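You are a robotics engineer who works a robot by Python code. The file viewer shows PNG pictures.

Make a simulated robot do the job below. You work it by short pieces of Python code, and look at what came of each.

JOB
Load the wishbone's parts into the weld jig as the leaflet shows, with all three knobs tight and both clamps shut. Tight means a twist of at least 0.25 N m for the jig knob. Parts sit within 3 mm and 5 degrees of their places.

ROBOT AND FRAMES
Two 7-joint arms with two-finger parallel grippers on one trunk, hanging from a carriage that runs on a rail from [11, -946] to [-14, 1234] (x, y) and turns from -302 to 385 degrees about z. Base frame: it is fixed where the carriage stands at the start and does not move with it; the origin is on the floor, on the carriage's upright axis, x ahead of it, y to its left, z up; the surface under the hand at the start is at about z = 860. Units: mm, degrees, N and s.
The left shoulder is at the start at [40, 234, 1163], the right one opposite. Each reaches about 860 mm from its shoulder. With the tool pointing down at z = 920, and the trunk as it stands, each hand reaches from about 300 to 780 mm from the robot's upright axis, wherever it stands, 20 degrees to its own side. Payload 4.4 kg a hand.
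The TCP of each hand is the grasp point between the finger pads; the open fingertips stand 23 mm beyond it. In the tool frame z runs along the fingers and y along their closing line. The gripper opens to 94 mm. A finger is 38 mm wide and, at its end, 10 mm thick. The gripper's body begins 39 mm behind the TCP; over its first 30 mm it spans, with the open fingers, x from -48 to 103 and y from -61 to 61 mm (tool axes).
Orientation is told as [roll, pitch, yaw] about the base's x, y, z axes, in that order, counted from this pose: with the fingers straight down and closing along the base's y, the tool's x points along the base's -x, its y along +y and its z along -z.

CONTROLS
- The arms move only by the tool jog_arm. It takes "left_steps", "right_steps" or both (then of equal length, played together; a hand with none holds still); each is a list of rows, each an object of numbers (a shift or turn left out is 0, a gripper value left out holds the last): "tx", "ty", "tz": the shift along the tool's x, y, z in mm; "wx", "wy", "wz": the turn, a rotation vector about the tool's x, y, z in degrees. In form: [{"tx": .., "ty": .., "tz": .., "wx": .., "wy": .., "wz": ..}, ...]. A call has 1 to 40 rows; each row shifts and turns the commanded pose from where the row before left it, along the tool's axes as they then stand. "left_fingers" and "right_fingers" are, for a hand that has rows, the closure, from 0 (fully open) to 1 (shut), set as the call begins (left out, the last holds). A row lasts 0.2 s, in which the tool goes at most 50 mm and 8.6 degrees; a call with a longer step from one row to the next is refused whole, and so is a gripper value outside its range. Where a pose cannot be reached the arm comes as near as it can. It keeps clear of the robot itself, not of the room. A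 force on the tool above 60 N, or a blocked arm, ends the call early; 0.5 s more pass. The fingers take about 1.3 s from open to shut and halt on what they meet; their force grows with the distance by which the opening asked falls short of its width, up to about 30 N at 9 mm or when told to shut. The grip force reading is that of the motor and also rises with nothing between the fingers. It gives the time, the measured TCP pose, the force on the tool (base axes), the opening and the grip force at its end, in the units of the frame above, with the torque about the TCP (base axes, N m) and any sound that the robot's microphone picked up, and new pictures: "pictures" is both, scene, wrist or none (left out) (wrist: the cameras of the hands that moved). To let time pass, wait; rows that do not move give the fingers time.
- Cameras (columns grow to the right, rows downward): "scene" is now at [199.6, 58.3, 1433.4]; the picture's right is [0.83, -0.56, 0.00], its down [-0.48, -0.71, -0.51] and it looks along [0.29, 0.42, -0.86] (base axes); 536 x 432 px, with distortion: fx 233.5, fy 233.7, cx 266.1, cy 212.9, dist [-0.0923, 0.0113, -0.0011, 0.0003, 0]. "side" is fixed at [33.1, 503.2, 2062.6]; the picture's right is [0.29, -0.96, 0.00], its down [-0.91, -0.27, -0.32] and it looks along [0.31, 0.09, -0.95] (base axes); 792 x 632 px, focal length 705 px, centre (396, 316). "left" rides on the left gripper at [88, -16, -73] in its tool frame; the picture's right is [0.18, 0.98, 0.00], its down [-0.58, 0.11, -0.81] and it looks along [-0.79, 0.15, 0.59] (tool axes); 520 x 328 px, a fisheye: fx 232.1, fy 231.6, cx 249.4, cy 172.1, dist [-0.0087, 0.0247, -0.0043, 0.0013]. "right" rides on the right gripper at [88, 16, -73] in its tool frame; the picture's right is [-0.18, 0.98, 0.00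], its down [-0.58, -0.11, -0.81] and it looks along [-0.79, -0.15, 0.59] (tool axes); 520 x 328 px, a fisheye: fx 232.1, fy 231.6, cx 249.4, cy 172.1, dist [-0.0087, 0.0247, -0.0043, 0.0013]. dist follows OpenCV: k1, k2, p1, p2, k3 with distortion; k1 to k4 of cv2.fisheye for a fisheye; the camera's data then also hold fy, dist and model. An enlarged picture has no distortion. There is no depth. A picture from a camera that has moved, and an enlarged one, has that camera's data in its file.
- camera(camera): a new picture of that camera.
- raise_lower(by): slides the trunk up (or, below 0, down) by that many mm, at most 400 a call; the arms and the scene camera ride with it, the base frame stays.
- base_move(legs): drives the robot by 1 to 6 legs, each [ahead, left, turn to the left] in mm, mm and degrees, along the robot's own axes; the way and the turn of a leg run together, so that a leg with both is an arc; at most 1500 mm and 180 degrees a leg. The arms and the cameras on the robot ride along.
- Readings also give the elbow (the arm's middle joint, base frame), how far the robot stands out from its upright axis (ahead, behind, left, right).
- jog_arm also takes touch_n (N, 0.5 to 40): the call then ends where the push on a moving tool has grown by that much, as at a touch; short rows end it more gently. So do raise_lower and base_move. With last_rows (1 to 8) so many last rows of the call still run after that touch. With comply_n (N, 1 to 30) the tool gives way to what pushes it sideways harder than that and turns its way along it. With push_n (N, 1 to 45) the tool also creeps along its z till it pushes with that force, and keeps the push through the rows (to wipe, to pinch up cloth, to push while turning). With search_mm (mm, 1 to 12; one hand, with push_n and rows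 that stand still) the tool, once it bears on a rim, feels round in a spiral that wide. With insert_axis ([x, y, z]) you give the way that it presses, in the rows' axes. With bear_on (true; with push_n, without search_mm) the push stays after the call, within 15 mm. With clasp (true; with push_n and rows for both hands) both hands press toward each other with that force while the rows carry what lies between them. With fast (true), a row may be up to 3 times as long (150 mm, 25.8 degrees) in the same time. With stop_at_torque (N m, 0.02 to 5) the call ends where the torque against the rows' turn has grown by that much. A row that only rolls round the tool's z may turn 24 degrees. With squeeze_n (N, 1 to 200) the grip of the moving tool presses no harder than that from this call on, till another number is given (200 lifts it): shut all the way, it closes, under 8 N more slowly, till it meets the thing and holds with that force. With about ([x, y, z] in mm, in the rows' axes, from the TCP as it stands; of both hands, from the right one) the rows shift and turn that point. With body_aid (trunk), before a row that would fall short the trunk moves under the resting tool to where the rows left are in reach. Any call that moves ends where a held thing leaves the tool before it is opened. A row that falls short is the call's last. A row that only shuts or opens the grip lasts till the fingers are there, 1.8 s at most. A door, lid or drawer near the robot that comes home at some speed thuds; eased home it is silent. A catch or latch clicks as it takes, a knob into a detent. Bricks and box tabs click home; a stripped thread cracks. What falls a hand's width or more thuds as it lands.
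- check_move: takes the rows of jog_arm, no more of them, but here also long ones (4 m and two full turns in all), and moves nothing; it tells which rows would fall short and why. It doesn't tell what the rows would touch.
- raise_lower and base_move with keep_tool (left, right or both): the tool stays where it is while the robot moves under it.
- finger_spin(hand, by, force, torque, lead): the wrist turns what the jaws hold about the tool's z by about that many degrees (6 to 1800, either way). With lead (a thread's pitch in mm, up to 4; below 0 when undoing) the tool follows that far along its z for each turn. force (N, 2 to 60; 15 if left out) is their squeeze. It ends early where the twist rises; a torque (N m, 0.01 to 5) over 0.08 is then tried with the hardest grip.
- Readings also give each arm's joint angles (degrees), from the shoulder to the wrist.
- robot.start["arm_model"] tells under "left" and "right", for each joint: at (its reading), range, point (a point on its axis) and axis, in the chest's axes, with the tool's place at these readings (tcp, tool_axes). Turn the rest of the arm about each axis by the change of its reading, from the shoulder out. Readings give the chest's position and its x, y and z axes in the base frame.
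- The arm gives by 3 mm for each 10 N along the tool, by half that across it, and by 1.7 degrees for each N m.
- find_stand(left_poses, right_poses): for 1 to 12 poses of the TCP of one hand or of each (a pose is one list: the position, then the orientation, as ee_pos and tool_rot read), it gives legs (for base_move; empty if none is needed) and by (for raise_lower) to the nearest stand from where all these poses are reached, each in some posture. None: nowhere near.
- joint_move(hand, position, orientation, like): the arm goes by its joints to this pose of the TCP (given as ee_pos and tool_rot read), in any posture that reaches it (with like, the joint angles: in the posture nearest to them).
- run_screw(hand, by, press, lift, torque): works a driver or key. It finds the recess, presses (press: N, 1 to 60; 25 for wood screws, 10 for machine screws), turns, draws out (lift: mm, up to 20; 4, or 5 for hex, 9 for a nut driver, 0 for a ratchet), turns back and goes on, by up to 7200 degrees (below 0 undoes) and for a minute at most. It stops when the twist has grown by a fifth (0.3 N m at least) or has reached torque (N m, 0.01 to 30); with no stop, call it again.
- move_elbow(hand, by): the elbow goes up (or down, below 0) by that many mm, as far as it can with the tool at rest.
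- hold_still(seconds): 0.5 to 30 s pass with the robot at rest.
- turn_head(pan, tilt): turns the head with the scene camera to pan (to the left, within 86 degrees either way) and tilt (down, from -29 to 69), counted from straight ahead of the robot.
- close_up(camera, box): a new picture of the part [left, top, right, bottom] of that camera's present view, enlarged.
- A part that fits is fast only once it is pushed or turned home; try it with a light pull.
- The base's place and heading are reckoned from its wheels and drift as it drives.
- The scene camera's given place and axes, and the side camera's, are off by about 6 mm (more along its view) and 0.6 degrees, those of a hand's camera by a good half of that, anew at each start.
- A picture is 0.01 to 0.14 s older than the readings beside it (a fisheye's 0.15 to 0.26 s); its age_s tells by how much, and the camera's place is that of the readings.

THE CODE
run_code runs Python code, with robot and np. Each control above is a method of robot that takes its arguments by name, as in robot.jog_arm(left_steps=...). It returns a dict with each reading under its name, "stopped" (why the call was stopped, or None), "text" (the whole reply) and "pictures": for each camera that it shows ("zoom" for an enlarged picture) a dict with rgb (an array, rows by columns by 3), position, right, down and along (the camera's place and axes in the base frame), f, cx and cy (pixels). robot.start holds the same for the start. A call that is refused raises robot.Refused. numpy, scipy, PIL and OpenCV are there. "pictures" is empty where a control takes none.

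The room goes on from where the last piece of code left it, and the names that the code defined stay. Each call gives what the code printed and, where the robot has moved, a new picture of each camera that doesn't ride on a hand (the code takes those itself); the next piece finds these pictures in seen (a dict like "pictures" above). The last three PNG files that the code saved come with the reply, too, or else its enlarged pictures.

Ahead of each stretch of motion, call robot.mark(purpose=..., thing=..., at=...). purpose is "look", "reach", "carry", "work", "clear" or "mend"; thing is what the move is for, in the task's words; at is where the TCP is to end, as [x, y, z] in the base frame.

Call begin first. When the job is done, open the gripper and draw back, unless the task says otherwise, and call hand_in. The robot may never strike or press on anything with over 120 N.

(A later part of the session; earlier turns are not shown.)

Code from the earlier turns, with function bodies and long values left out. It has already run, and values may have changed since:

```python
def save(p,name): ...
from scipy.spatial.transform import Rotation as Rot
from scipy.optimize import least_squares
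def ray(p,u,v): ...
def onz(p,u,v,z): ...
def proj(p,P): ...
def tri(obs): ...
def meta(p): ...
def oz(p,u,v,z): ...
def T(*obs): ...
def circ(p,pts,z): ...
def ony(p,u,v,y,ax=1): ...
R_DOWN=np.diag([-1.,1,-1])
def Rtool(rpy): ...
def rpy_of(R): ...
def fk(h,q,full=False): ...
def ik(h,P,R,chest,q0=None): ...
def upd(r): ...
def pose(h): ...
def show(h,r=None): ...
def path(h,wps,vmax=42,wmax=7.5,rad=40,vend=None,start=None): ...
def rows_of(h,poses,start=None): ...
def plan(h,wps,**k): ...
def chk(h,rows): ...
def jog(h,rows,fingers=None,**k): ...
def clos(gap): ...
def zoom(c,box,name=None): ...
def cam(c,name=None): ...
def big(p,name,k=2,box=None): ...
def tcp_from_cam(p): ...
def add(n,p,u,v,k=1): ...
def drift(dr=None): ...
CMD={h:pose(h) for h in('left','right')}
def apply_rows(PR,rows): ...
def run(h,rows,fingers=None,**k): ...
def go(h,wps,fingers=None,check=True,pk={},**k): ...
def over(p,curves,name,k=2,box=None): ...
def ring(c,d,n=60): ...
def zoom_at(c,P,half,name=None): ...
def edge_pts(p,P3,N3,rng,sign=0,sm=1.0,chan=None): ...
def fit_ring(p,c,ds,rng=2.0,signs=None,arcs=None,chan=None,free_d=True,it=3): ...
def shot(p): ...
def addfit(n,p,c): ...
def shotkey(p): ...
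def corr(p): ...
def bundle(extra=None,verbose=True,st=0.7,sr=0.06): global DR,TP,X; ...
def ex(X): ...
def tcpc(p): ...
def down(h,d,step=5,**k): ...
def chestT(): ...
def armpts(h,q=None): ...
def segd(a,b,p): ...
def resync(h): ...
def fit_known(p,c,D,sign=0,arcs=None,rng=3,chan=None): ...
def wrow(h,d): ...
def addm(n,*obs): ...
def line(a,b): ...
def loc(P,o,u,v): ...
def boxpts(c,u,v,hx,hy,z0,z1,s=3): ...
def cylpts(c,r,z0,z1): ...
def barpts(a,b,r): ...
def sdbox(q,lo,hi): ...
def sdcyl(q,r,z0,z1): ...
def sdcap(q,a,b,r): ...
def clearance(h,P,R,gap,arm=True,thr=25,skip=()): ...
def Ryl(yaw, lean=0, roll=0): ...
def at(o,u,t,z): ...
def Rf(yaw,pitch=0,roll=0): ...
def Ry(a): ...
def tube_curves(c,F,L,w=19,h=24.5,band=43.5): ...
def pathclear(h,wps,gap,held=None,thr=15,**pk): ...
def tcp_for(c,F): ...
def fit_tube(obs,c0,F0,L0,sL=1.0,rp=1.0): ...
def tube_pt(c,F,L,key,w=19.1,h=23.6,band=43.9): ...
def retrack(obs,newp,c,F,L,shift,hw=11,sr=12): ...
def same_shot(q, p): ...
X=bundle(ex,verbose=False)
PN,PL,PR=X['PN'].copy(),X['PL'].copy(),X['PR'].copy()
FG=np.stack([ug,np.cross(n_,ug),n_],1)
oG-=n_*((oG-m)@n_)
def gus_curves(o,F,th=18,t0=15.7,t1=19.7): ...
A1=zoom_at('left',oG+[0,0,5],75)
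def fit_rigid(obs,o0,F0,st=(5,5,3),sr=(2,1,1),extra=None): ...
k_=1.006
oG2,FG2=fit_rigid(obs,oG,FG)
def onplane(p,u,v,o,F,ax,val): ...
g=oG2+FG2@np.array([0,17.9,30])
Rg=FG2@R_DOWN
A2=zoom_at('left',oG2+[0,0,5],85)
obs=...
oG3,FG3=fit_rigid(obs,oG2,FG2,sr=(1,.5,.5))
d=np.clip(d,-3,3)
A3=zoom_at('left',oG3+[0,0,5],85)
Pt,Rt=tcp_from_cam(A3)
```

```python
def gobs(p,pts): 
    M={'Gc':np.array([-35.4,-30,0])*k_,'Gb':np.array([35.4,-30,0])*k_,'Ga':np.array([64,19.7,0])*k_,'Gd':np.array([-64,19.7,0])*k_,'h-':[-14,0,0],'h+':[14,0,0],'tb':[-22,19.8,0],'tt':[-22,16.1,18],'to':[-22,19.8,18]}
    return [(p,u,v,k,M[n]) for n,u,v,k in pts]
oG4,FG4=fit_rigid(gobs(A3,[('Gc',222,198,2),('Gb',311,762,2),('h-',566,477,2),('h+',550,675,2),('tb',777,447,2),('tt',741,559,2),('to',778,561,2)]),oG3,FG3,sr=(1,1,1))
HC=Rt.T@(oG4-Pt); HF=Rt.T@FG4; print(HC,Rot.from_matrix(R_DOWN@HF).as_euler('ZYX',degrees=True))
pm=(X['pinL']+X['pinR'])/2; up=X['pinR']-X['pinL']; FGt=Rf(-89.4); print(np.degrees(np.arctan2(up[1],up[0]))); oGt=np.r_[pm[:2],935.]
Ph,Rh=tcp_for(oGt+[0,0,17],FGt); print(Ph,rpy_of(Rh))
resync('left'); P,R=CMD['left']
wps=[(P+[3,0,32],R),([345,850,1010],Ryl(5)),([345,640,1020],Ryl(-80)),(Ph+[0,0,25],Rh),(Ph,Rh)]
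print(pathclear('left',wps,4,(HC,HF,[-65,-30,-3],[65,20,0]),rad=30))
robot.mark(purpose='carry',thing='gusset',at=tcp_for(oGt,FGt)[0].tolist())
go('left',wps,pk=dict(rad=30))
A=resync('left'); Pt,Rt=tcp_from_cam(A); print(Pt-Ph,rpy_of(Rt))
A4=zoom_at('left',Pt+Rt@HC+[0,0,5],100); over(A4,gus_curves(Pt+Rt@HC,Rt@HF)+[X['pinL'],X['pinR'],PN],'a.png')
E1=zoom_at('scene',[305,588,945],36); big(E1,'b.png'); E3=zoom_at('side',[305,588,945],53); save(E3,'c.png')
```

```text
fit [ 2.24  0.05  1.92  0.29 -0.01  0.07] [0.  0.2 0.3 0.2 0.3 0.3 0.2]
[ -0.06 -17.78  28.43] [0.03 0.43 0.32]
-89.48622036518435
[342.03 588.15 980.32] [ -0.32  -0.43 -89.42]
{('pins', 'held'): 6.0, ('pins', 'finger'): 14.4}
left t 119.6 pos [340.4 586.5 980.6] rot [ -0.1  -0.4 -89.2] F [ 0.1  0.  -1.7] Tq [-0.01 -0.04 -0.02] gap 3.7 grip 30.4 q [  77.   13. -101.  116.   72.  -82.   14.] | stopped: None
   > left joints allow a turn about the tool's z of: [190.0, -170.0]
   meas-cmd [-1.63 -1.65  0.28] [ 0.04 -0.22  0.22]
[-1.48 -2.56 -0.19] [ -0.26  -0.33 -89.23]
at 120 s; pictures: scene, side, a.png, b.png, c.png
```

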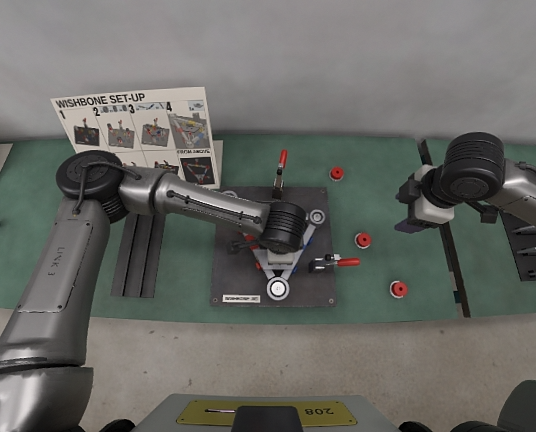

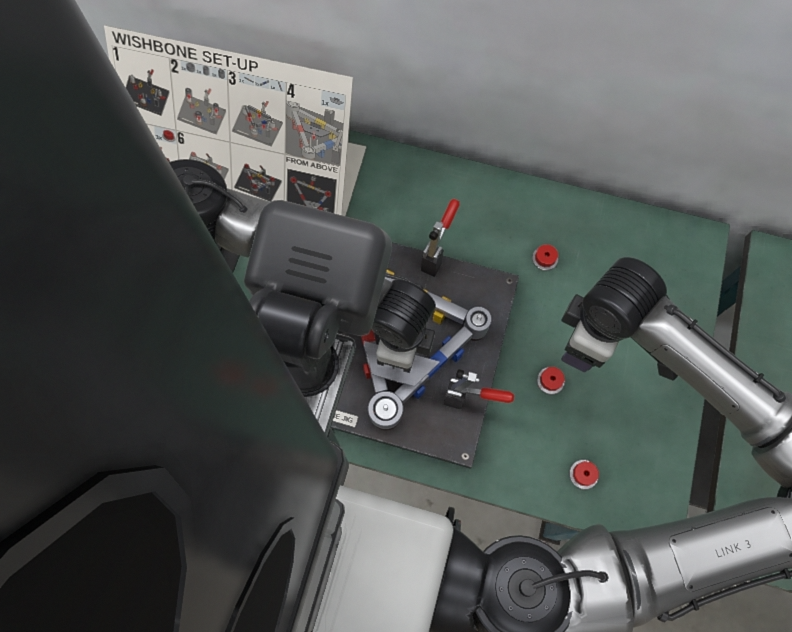

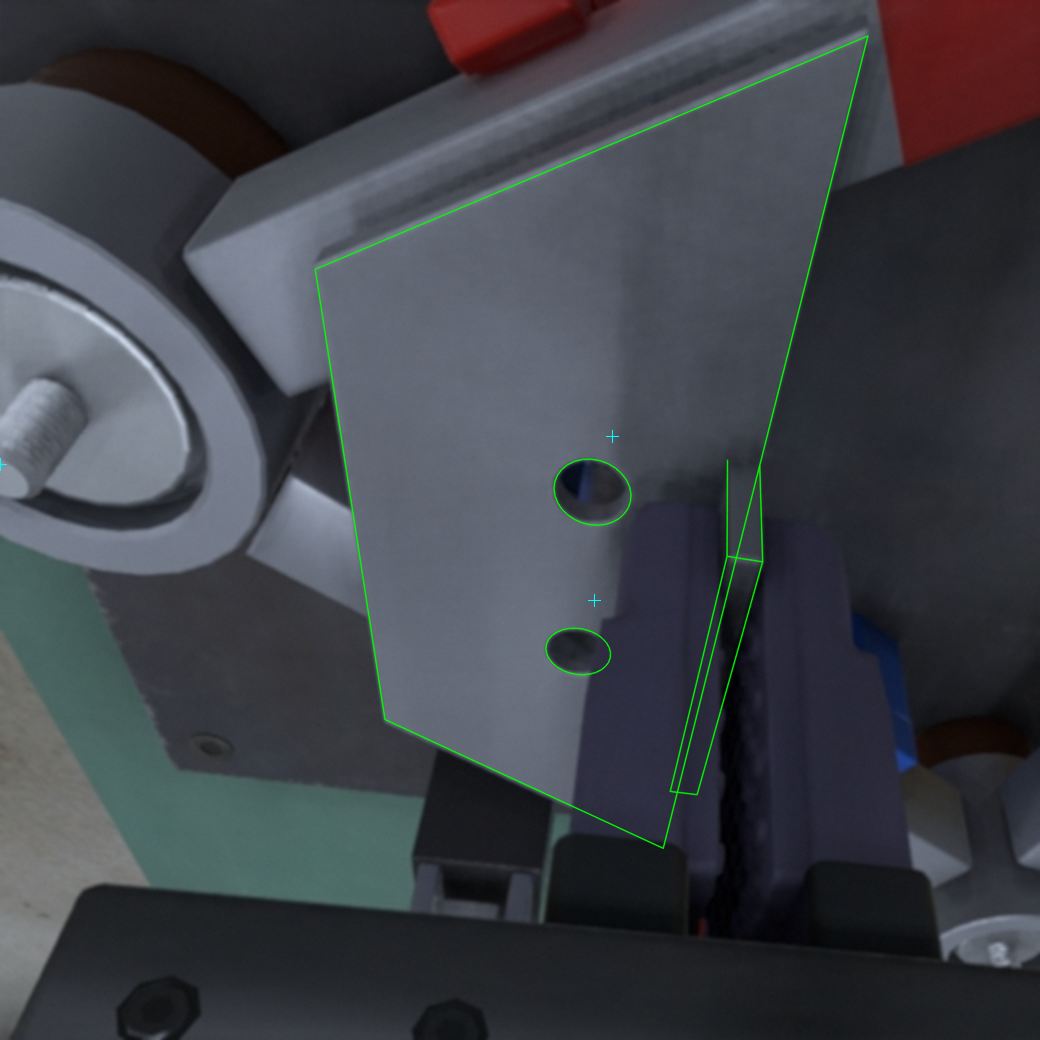

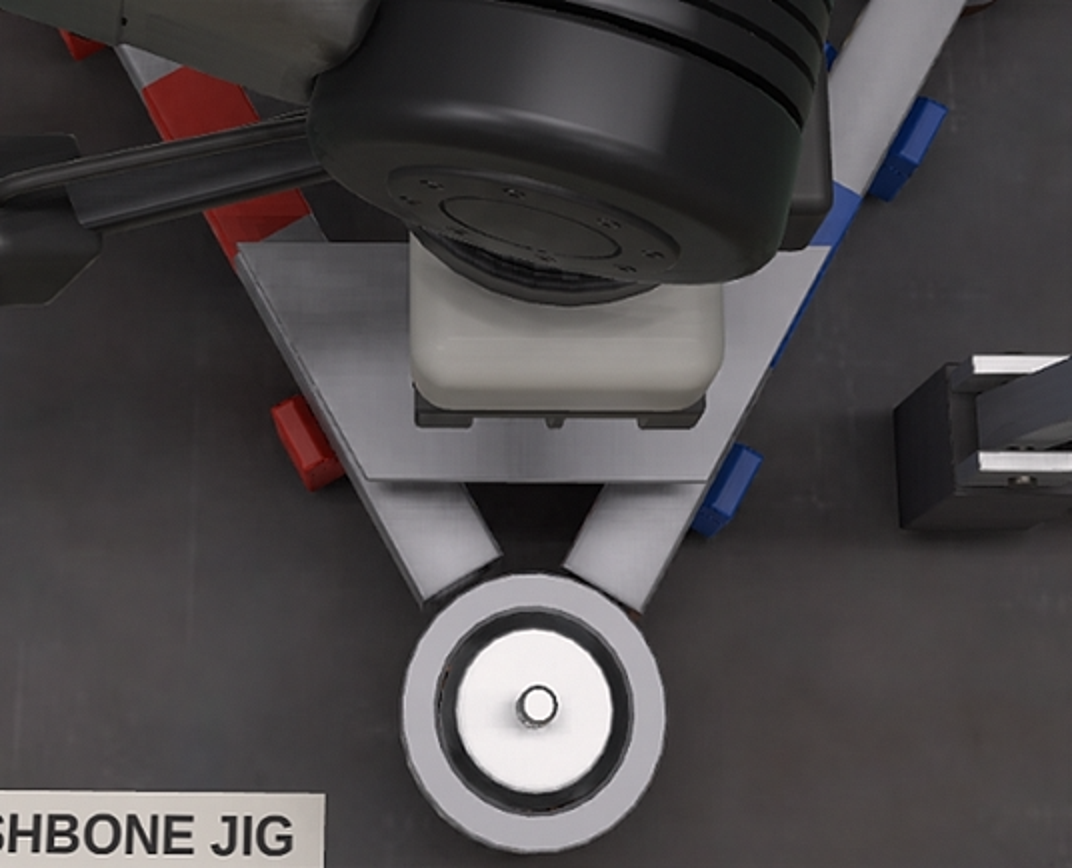

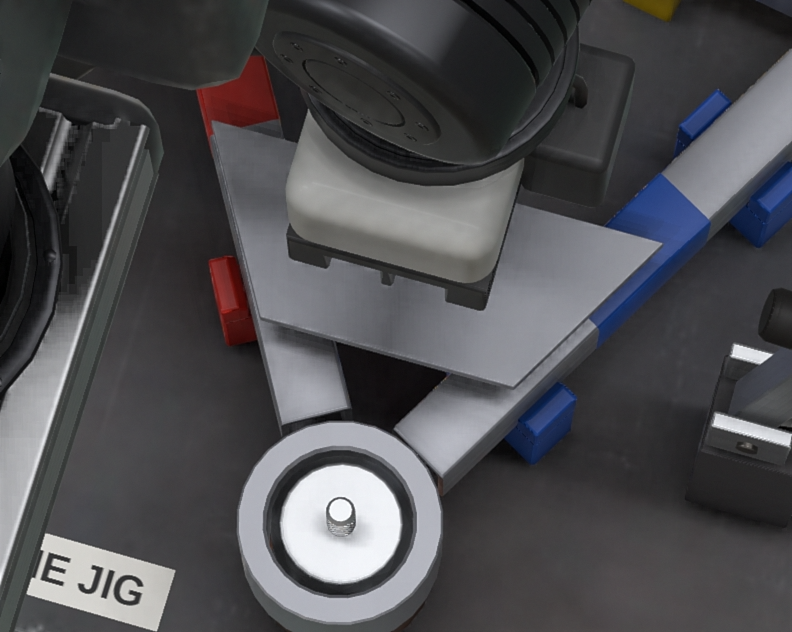

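```python
add('PN',E1,539.5,703.5,2); add('PN',E3,341,510)
X=bundle(ex,verbose=False); pm=(X['pinL']+X['pinR'])/2; print(X['PN'],pm)
k_=1.0
obs=gobs(E1,[('Gd',236,241,2),('Ga',832,246,2),('Gc',369,478,2),('Gb',705,480,2)])+gobs(E3,[('Gd',211,120,1),('Ga',663,243,1),('Gc',262,316,1),('Gb',514,385,1)])
og,Fg=fit_rigid(obs,Pt+Rt@HC,Rt@HF,st=(5,5,1.5),sr=(1,.4,.4))
print(og,og-pm,Rot.from_matrix(Fg).as_euler('ZYX',degrees=True))
z=zoom_at('left',X['PN'],30); c=fit_ring(z,X['PN'],[6.2],3,[0])[0]; over(z,[ring(c,6.2),X['PN']],'a.png',1); print('PN by hand cam',c-X['PN'],'gusset by hand',Pt+Rt@HC-pm)
```

```text
[249.35 586.72 949.64] [324.09 587.69 942.88]
fit [ 1.29  2.59  0.43  0.14  0.09 -0.13] [0.1 0.3 0.4 0.3 0.4 0.1 0.3 0.4]
[323.93 587.71 952.22] [-0.17  0.02  9.34] [-89.06   0.19  -0.07]
PN by hand cam [ 0.37 -0.86  0.  ] gusset by hand [-1.45 -2.56  8.91]
at 120 s; pictures: a.png
```

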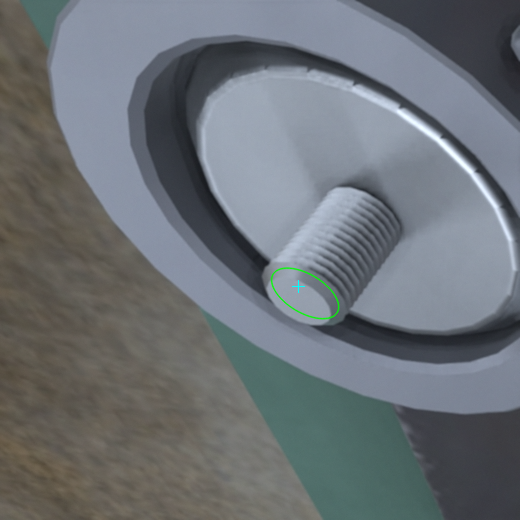

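```python
run('left',[wrow('left',[0.5,0.3,-3])]+[wrow('left',[0,0,-3])]*6,touch_n=5)
A=resync('left'); Pt,Rt=tcp_from_cam(A); print(Pt+Rt@HC)
A4=zoom_at('left',Pt+Rt@HC+[0,0,5],80); over(A4,gus_curves(Pt+Rt@HC,Rt@HF),'a.png')
E3=zoom_at('side',[305,588,945],53); over(E3,gus_curves(oGt,FGt),'b.png',1)
```

```text
left t 121.5 pos [343.1 588.8 964.5] rot [ -0.2  -0.5 -89.1] F [-0.2  0.   0.1] Tq [-0.05 -0.07 -0.01] gap 3.7 grip 30.0 q [  76.   13. -103.  114.   71.  -81.   14.] | stopped: stopped in row 7 (left hand): the force on the tool changed by as much as was asked; the commanded pose now lies on the row's line, as far along as the tool got
   > left joints allow a turn about the tool's z of: [190.0, -180.0]
   > stopped in row 7 (left hand): the force on the tool changed by as much as was asked; the commanded pose now lies on the row's line, as far along as the tool got
[321.62 585.64 936.14]
at 122 s; pictures: scene, side, a.png, b.png
```

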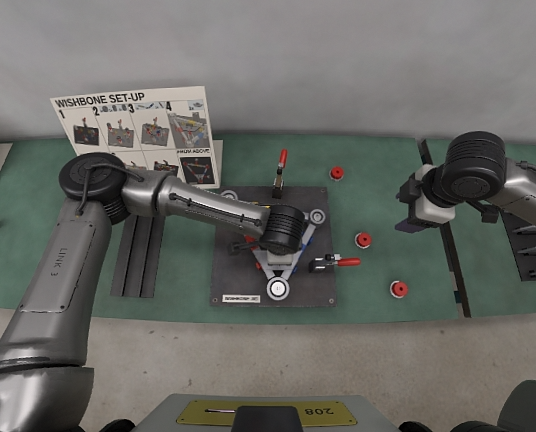

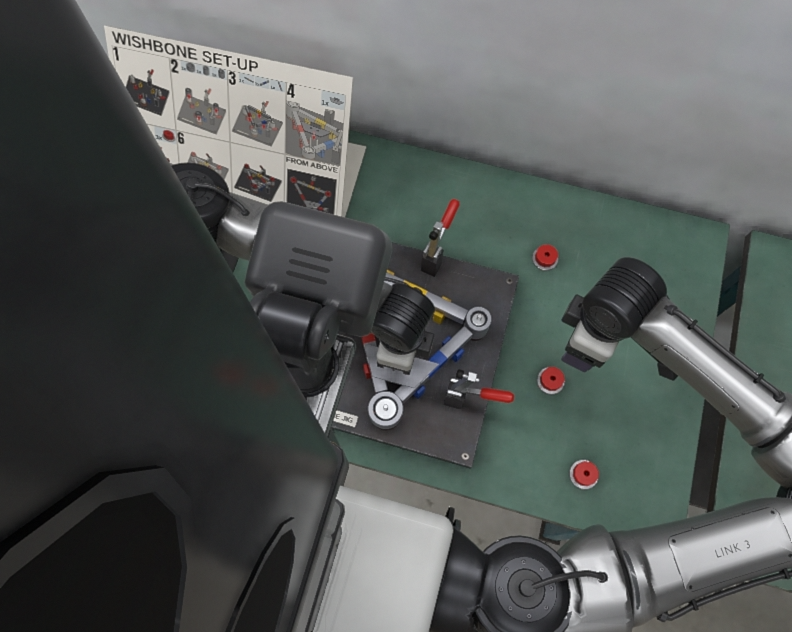

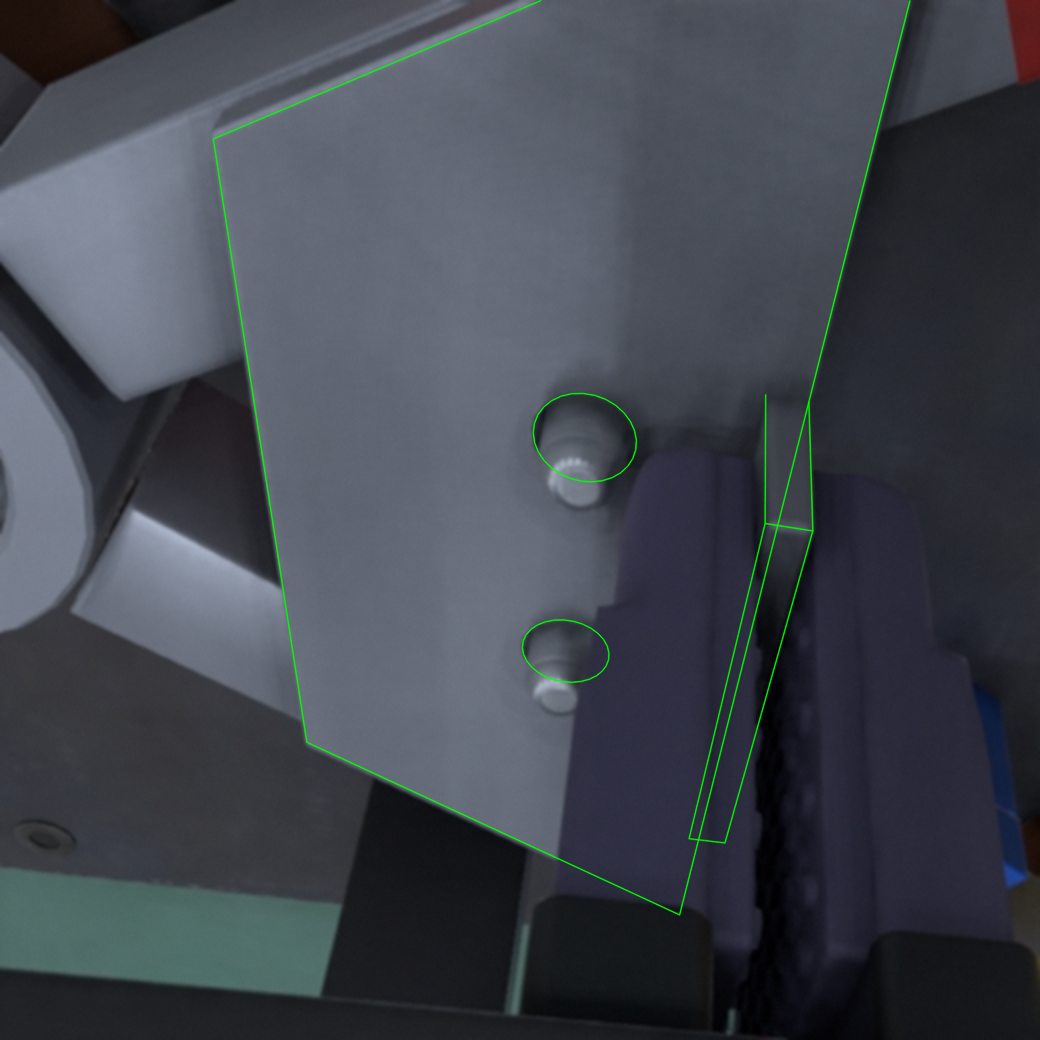

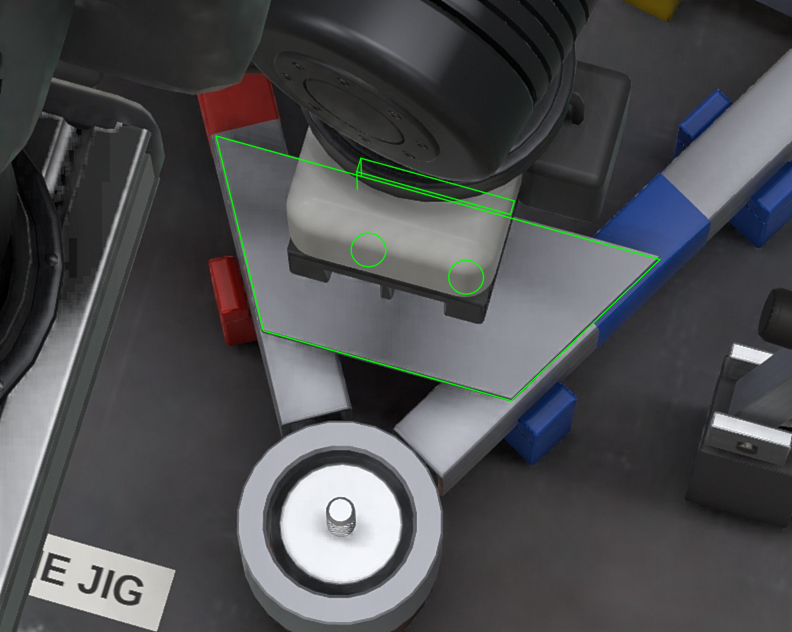

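```python
robot.mark(purpose='clear',thing='gusset',at=[400,905,1120])
run('left',[{}],fingers=clos(9.5))
P,R=CMD['left']
go('left',[(P+[0,0,30],R)],pk=dict(vmax=20,vend=20))
go('left',[(P+[5,15,90],R),([400,905,1120],[0,0,-88])],fingers=0.0,pk=dict(rad=45))
LA=resync('left'); big(LA,'a.png')
Yj=zoom('scene',[205,175,345,310]); big(Yj,'b.png')
RA=resync('right'); K=zoom_at('right',X['K2'],26); big(K,'c.png')
```

```text
left t 122.6 pos [343.1 588.  964.4] rot [ -0.3  -0.4 -89.5] F [ 1.   0.1 -0.6] Tq [ 0.01 -0.04  0.06] gap 8.6 grip 0.0 q [  76.   13. -103.  114.   71.  -81.   14.] | stopped: None
   > left joints allow a turn about the tool's z of: [190.0, -180.0]
   meas-cmd [ 2.37  0.94 -0.08] [ 0.1  0.1 -0.4]
left t 123.6 pos [342.1 588.4 994.5] rot [ -0.3  -0.4 -89.5] F [-0.3 -0.3 -1.1] Tq [0.   0.05 0.01] gap 8.7 grip 0.0 q [  79.   14. -101.  117.   74.  -83.   15.] | stopped: None
   > left joints allow a turn about the tool's z of: [190.0, -170.0]
   meas-cmd [1.37 1.34 0.02] [ 0.1  0.1 -0.4]
left t 126.4 pos [ 403.3  902.6 1122.1] rot [ -0.2   0.1 -88.7] F [-0.9 -0.1  0.7] Tq [-0.02 -0.02  0.  ] gap 94.0 grip 0.1 q [ 90.  64. -90. 126.  90. -90. -28.] | stopped: None
   > left joints allow a turn about the tool's z of: [140.0, -200.0]
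   meas-cmd [ 3.3 -2.4  2.1] [ 0.09  0.2  -0.7 ]
at 126 s; pictures: scene, side, a.png, b.png, c.png
```

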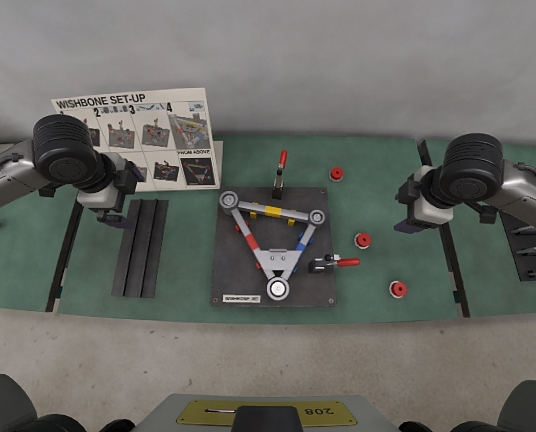

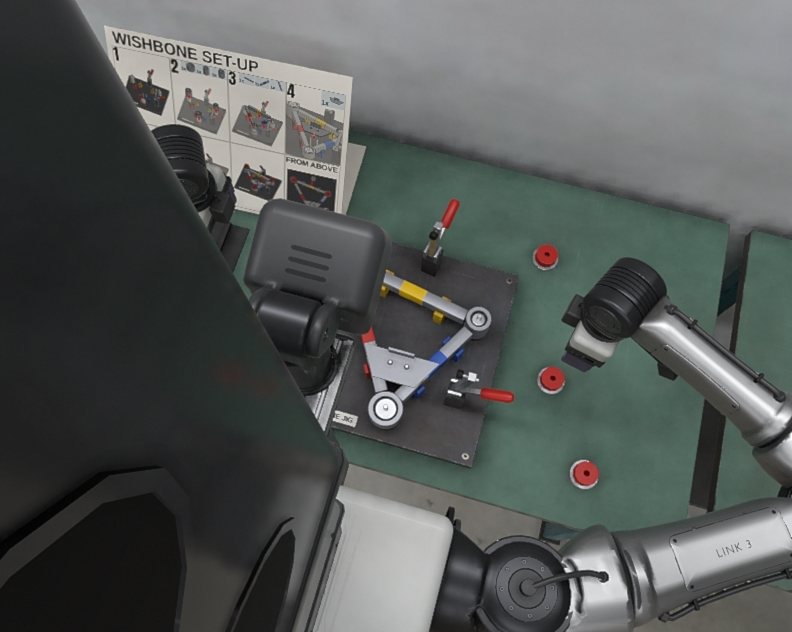

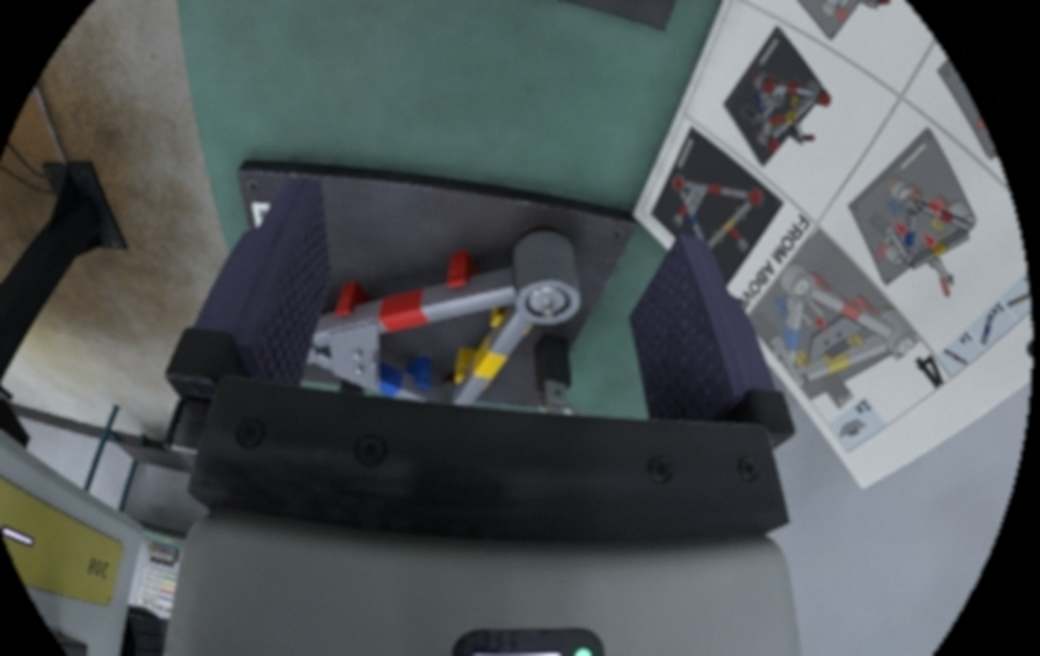

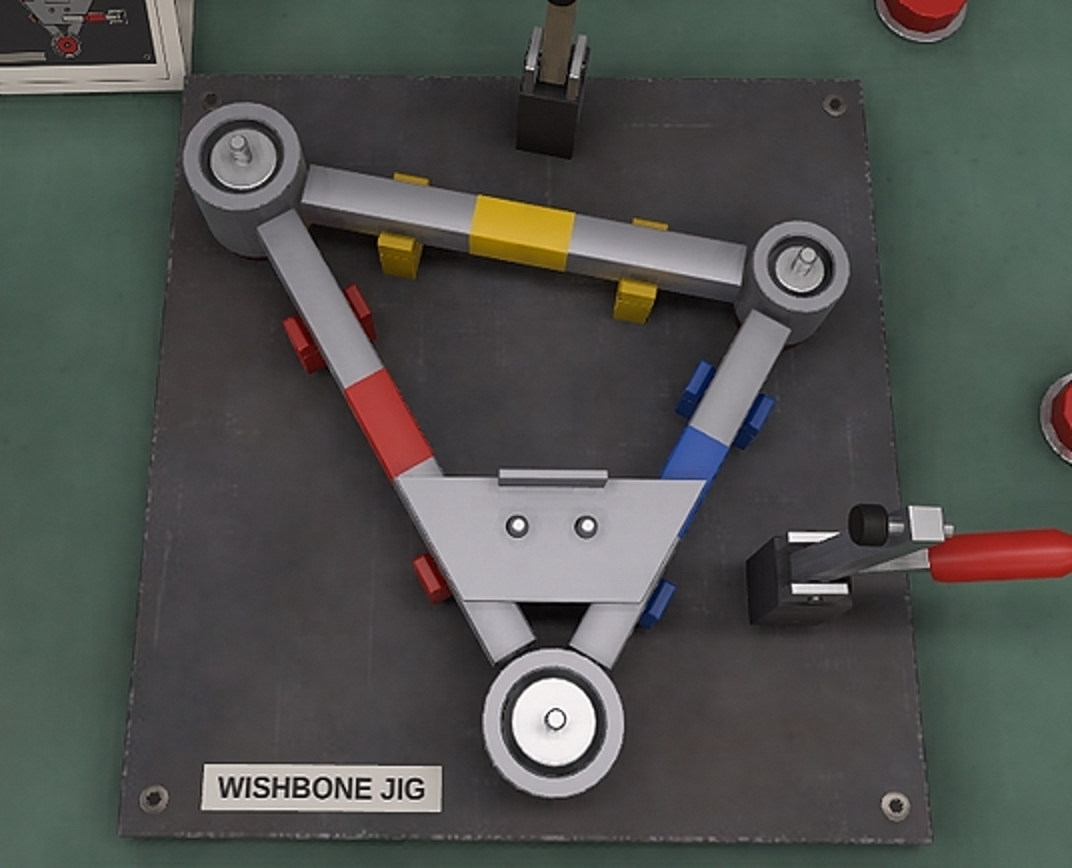

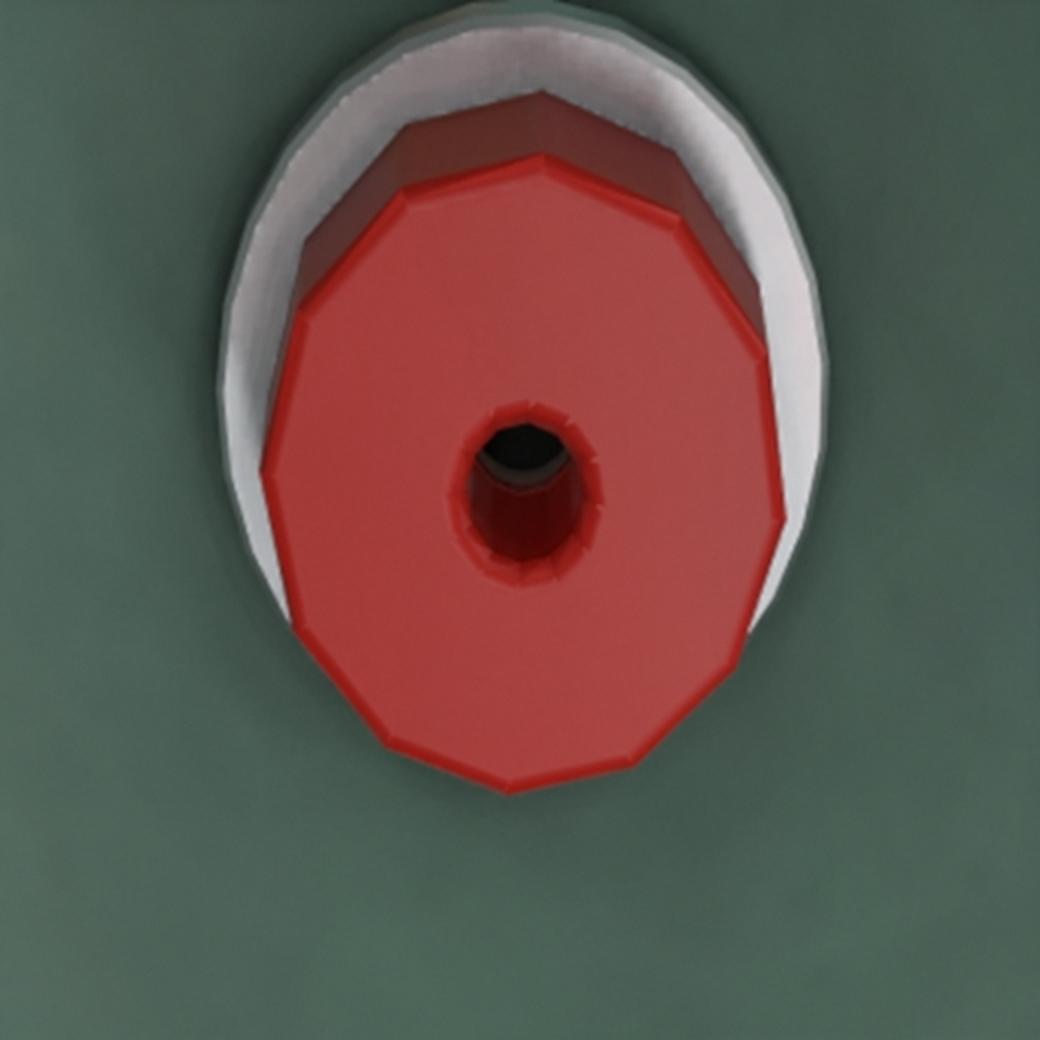

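```python
def knob_fit(p,pts,z,k=2):
    Q=np.array([oz(p,u/k,v/k,z)[:2] for u,v in pts])
    s=least_squares(lambda x:np.linalg.norm(Q-x[:2],axis=1)-x[2],np.r_[Q.mean(0),20]); a=np.arctan2(*(Q-s.x[:2]).T[::-1])
    return s.x[:2],2*s.x[2],np.degrees(np.angle(np.exp(12j*a).mean()))/12
print(knob_fit(K,[(543,152),(681,212),(768,353),(787,521),(738,668),(634,767),(510,796),(387,744),(291,624),(260,470),(297,311),(402,187)],X['K2'][2]-0.5),X['K2'])
def knob_auto(p,c,R0=19.6):
    """centre, corner diameter and corner angle (mod 30) of a knob's top from its outline"""
    best=None; a=np.radians(np.arange(0,360,2.5)); N=np.stack([np.cos(a),np.sin(a),0*a],1); c=np.array(c,float)
    for it in range(2):
        t,s=edge_pts(p,c+N*R0,N,2.5 if it==0 else 1.3,-1,chan=[1,-0.3,-0.3]); w=np.clip(s/np.median(s),0,1)
        Q=c[:2]+N[:,:2]*(R0+t)[:,None]
        def f(x):
            d=Q-x[:2]; r=np.hypot(*d.T); ph=(np.degrees(np.arctan2(d[:,1],d[:,0]))-x[3])%30-15
            return w*(r*np.cos(np.radians(ph))-x[2]*np.cos(np.radians(15)))
        best=min((least_squares(f,[c[0],c[1],R0+.3,a0],loss='cauchy',f_scale=0.15) for a0 in(0,10,20)),key=lambda s:s.cost); c[:2]=best.x[:2]
    return c,round(2*best.x[2],2),round(best.x[3]%30,1),round(float(np.median(abs(best.fun))),2)
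print(knob_auto(K,X['K2']-[0,0,.5]))
for n in('K1','K3'): print(n,X[n],knob_auto(zoom_at('side',X[n],53),X[n]-[0,0,.5]))
```

```text
(array([392.  , 331.73]), np.float64(39.88973981705957), np.float64(3.0701075016943054)) [391.99 331.86 881.97]
(array([392.09, 331.8 , 881.47]), np.float64(39.86), np.float64(3.1), 0.05)
K1 [614.81 392.49 881.99] (array([614.99, 392.21, 881.49]), np.float64(39.87), np.float64(3.6), 0.04)
K3 [251.49 243.86 881.97] (array([251.44, 243.77, 881.47]), np.float64(39.86), np.float64(24.6), 0.05)
at 126 s; pictures: 421_zoom.png, 423_zoom.png
```

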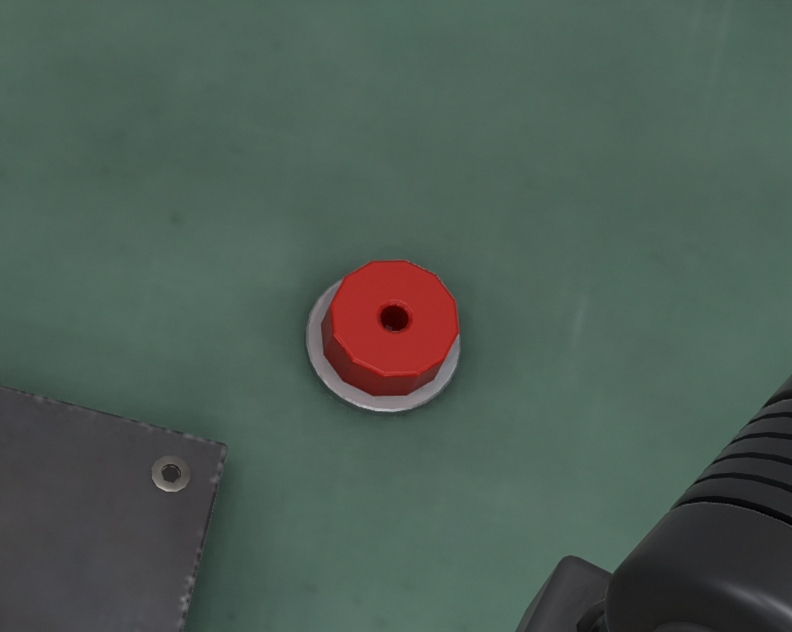

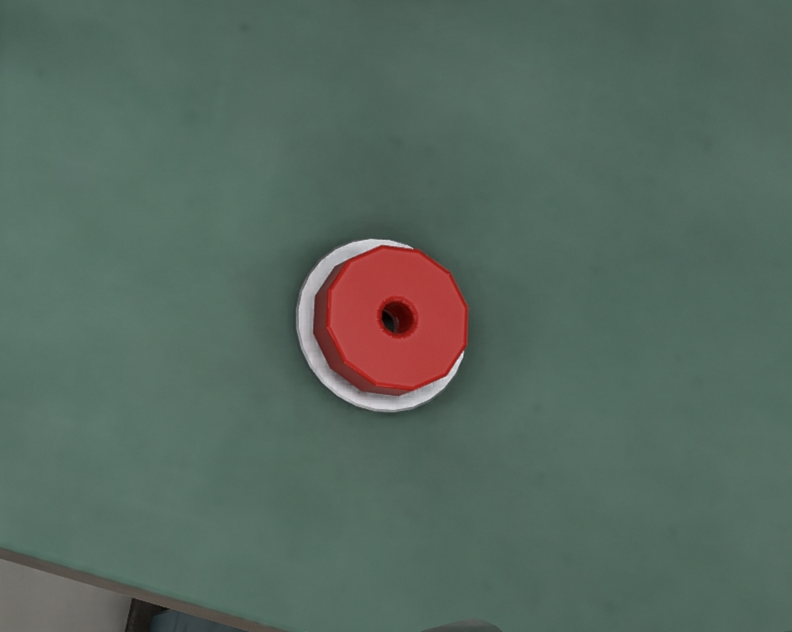

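```python
def knob_pick(name,yaw,pre=[],z=889):
    k=X[name]; robot.mark(purpose='reach',thing='jig knob',at=[k[0],k[1],z])
    go('right',pre+[([k[0],k[1],922],[0,0,yaw])],fingers=clos(60),pk=dict(rad=45))
    Z=zoom_at('right',k,55); Pt,Rt=tcp_from_cam(Z); o=corr(Z)['position']
    c,D,a,e=knob_auto(Z,k-[0,0,.5]); c=o+(c-o)*39.9/D; c,D,a,e=knob_auto(Z,c); print('knob',c,D,a,e,'rel',c-Pt)
    over(Z,[ring(c,40),c],'a.png',1); return c,a,Pt,D,e
c,a,Pt,D,e=knob_pick('K2',78.1)
```

```text
right t 128.4 pos [392.  329.4 922.6] rot [-0.1 -0.2 78.1] F [ 0.4  0.4 -0.2] Tq [-0.04  0.02  0.  ] gap 60.0 grip 0.0 q [ 63.  61. -92. 119.  65. -74. -16.] | stopped: None
   > right joints allow a turn about the tool's z of: [190.0, -160.0]
   meas-cmd [ 0.01 -2.46  0.6 ] [ 0.18 -0.14 -0.  ]
knob [390.59 332.67 880.68] 39.89 2.9 0.05 rel [ -1.14   1.55 -42.31]
at 128 s; pictures: scene, side, a.png
```

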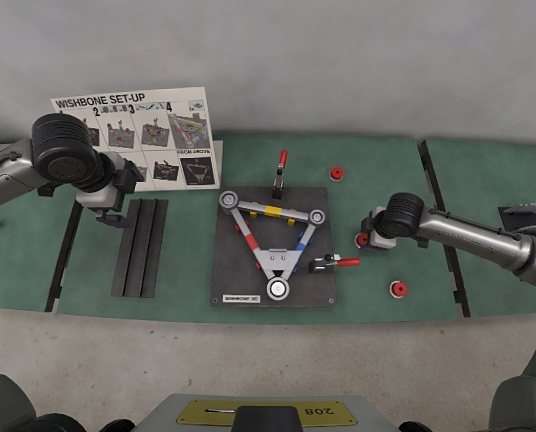

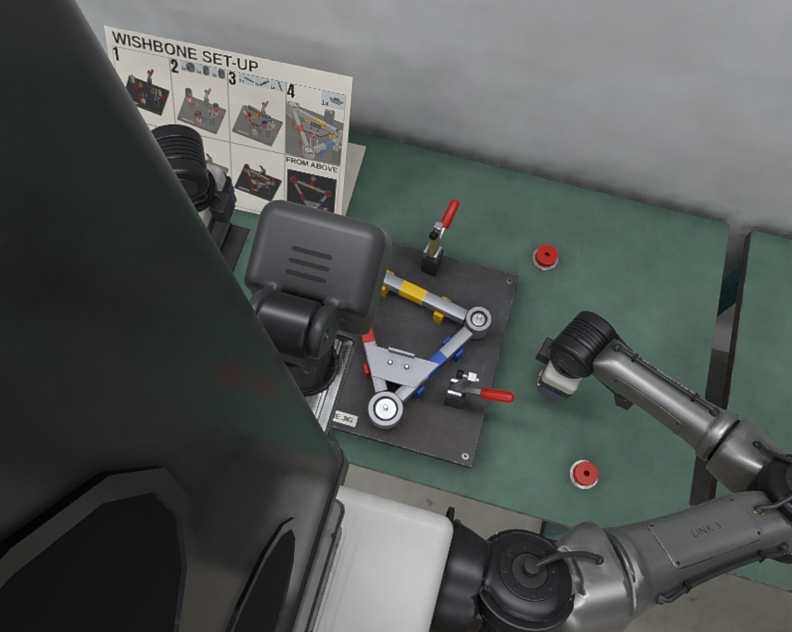

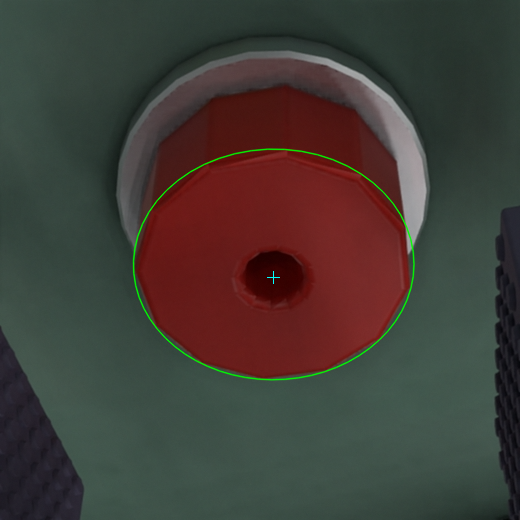

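```python
def knob_rel(guess):
    Z=zoom_at('right',guess,75); Pt,Rt=tcp_from_cam(Z); o=corr(Z)['position']
    c,D,a,e=knob_auto(Z,guess); c=o+(c-o)*39.9/D; c,D,a,e=knob_auto(Z,c); over(Z,[ring(c,40),c],'a.png',1)
    print('knob',c,D,a,e,'rel',c-Pt,'tool',Rt.T@(c-Pt)); return c,a,Pt,Rt
def knob_grip(c,Pt):
    P,R=CMD['right']; d=c-Pt+[0,0,7.5]
    go('right',[(P+[d[0],d[1],d[2]/2],R),(P+d,R)],pk=dict(vmax=18))
    p=cam('right'); c,a,Pt,Rt=knob_rel(tcp_from_cam(p)[0]-[0,0,7.5]); d=c-Pt+[0,0,7.5]; d[2]=0
    assert np.linalg.norm(d)<4
    run('right',([wrow('right',d)]+[{}]*4) if np.linalg.norm(d)>0.6 else [{}],fingers=1.0)
    p=cam('right'); c,a,Pt,Rt=knob_rel(tcp_from_cam(p)[0]-[0,0,7.5]); return Rt.T@(c-Pt)
KC=knob_grip(c,Pt)
```

```text
right t 129.8 pos [391.2 332.1 886. ] rot [-0.1 -0.2 78.1] F [-1.1  0.1 -1.1] Tq [ 0.02  0.02 -0.05] gap 60.0 grip 0.0 q [ 59.  59. -93. 116.  62. -71. -16.] | stopped: None
   > right joints allow a turn about the tool's z of: [230.0, -160.0]
   meas-cmd [ 0.35 -1.31 -1.19] [ 0.18 -0.14 -0.  ]
knob [392.63 330.53 879.01] 39.91 3.4 0.1 rel [ 0.77 -0.35 -7.22] tool [ 0.2  -0.82  7.23]
right t 131.6 pos [392.  331.6 888. ] rot [-0.2  0.2 78.1] F [0.5 0.  1.1] Tq [ 0.02 -0.01  0.  ] gap 38.0 grip 30.0 q [ 59.  59. -93. 116.  62. -71. -15.] | stopped: None
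   > right joints allow a turn about the tool's z of: [230.0, -160.0]
   meas-cmd [ 0.38 -1.46  0.81] [-0.24 -0.15  0.  ]
knob [392.03 331.65 881.91] 39.89 3.5 0.11 rel [-0.   -0.76 -6.97] tool [ 0.71 -0.14  6.97]
at 132 s; pictures: scene, side, a.png
```

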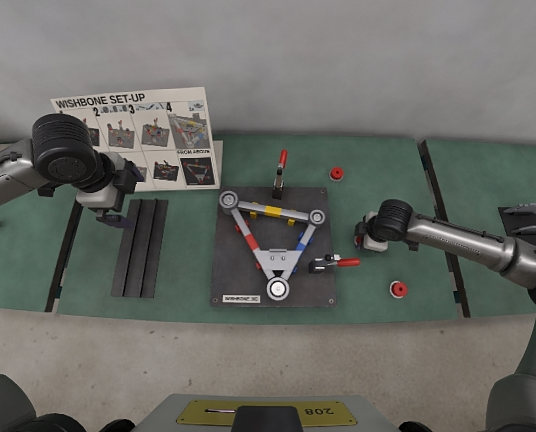

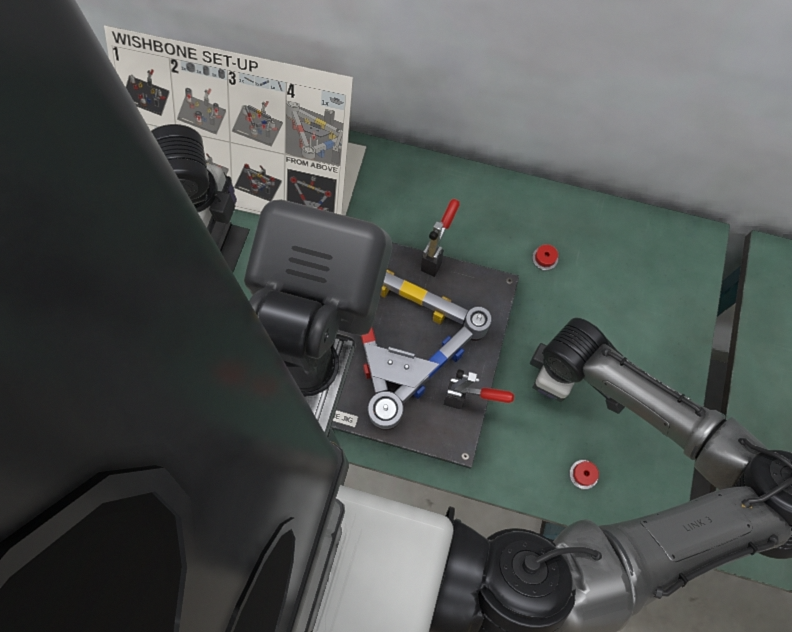

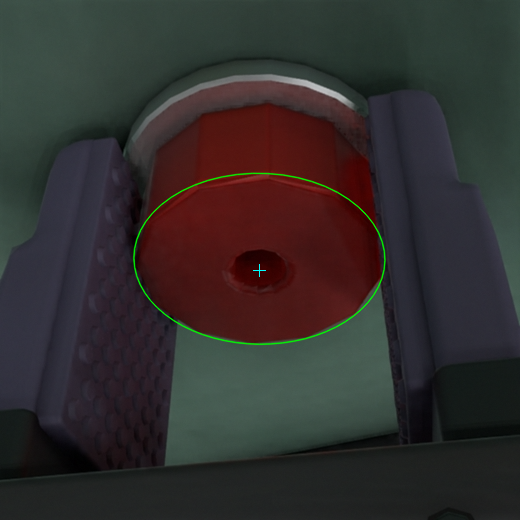

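```python
PN,PL,PR=X['PN'].copy(),X['PL'].copy(),X['PR'].copy()
resync('right'); P,R=CMD['right']
wps=[(P+[3,5,130],R),([440,560,1075],[0,0,78]),([PL[0],PL[1],1075],[0,0,78]),([PL[0],PL[1],1044],[0,0,78])]
print(pathclear('right',wps,38,(KC,R_DOWN,[-24,-24,-22],[24,24,0]),thr=25,rad=50))
robot.mark(purpose='carry',thing='jig knob',at=[PL[0],PL[1],985])
go('right',wps,pk=dict(rad=50))
def stud_view(S,zb,Db,name='a.png',arcs=None):
    Z=zoom_at('right',[S[0],S[1],zb],50); Pt,Rt=tcp_from_cam(Z); yaw=rpy_of(Rt)[2]
    c=np.array([S[0],S[1],zb]); c,ds,e=fit_ring(Z,c,[Db],4,[0],arcs=[(yaw+180-arcs,yaw+180+arcs)] if arcs else None,free_d=False)
    c,e=fit_known(Z,c,Db,0,arcs=[(yaw+180-arcs,yaw+180+arcs)] if arcs else None,rng=1.2)
    kc=Pt+Rt@KC
    over(Z,[ring(c,Db),c+[0,0,14],ring(kc-[0,0,21.5],48)],name,2); print('bush rim',c,e,'knob',kc,'d',c[:2]-kc[:2]); return Z,c,kc
Z,c,kc=stud_view(PL,950.5,51.8,arcs=110)
```

```text
{}
right t 135.4 pos [ 479.6  726.  1042.7] rot [-0.2 -0.1 78.1] F [-0.6  0.5 -1.5] Tq [0.   0.03 0.02] gap 38.0 grip 30.2 q [ 78.   1. -87.  82.  77. -91.   3.] | stopped: None
   > right joints allow a turn about the tool's z of: [180.0, -170.0]
   meas-cmd [-1.46  1.68 -1.3 ] [ 0.06 -0.22  0.1 ]
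bush rim [480.89 723.79 947.63] 0.05 knob [ 480.44  723.6  1035.09] d [0.45 0.19]
at 135 s; pictures: scene, side, a.png
```

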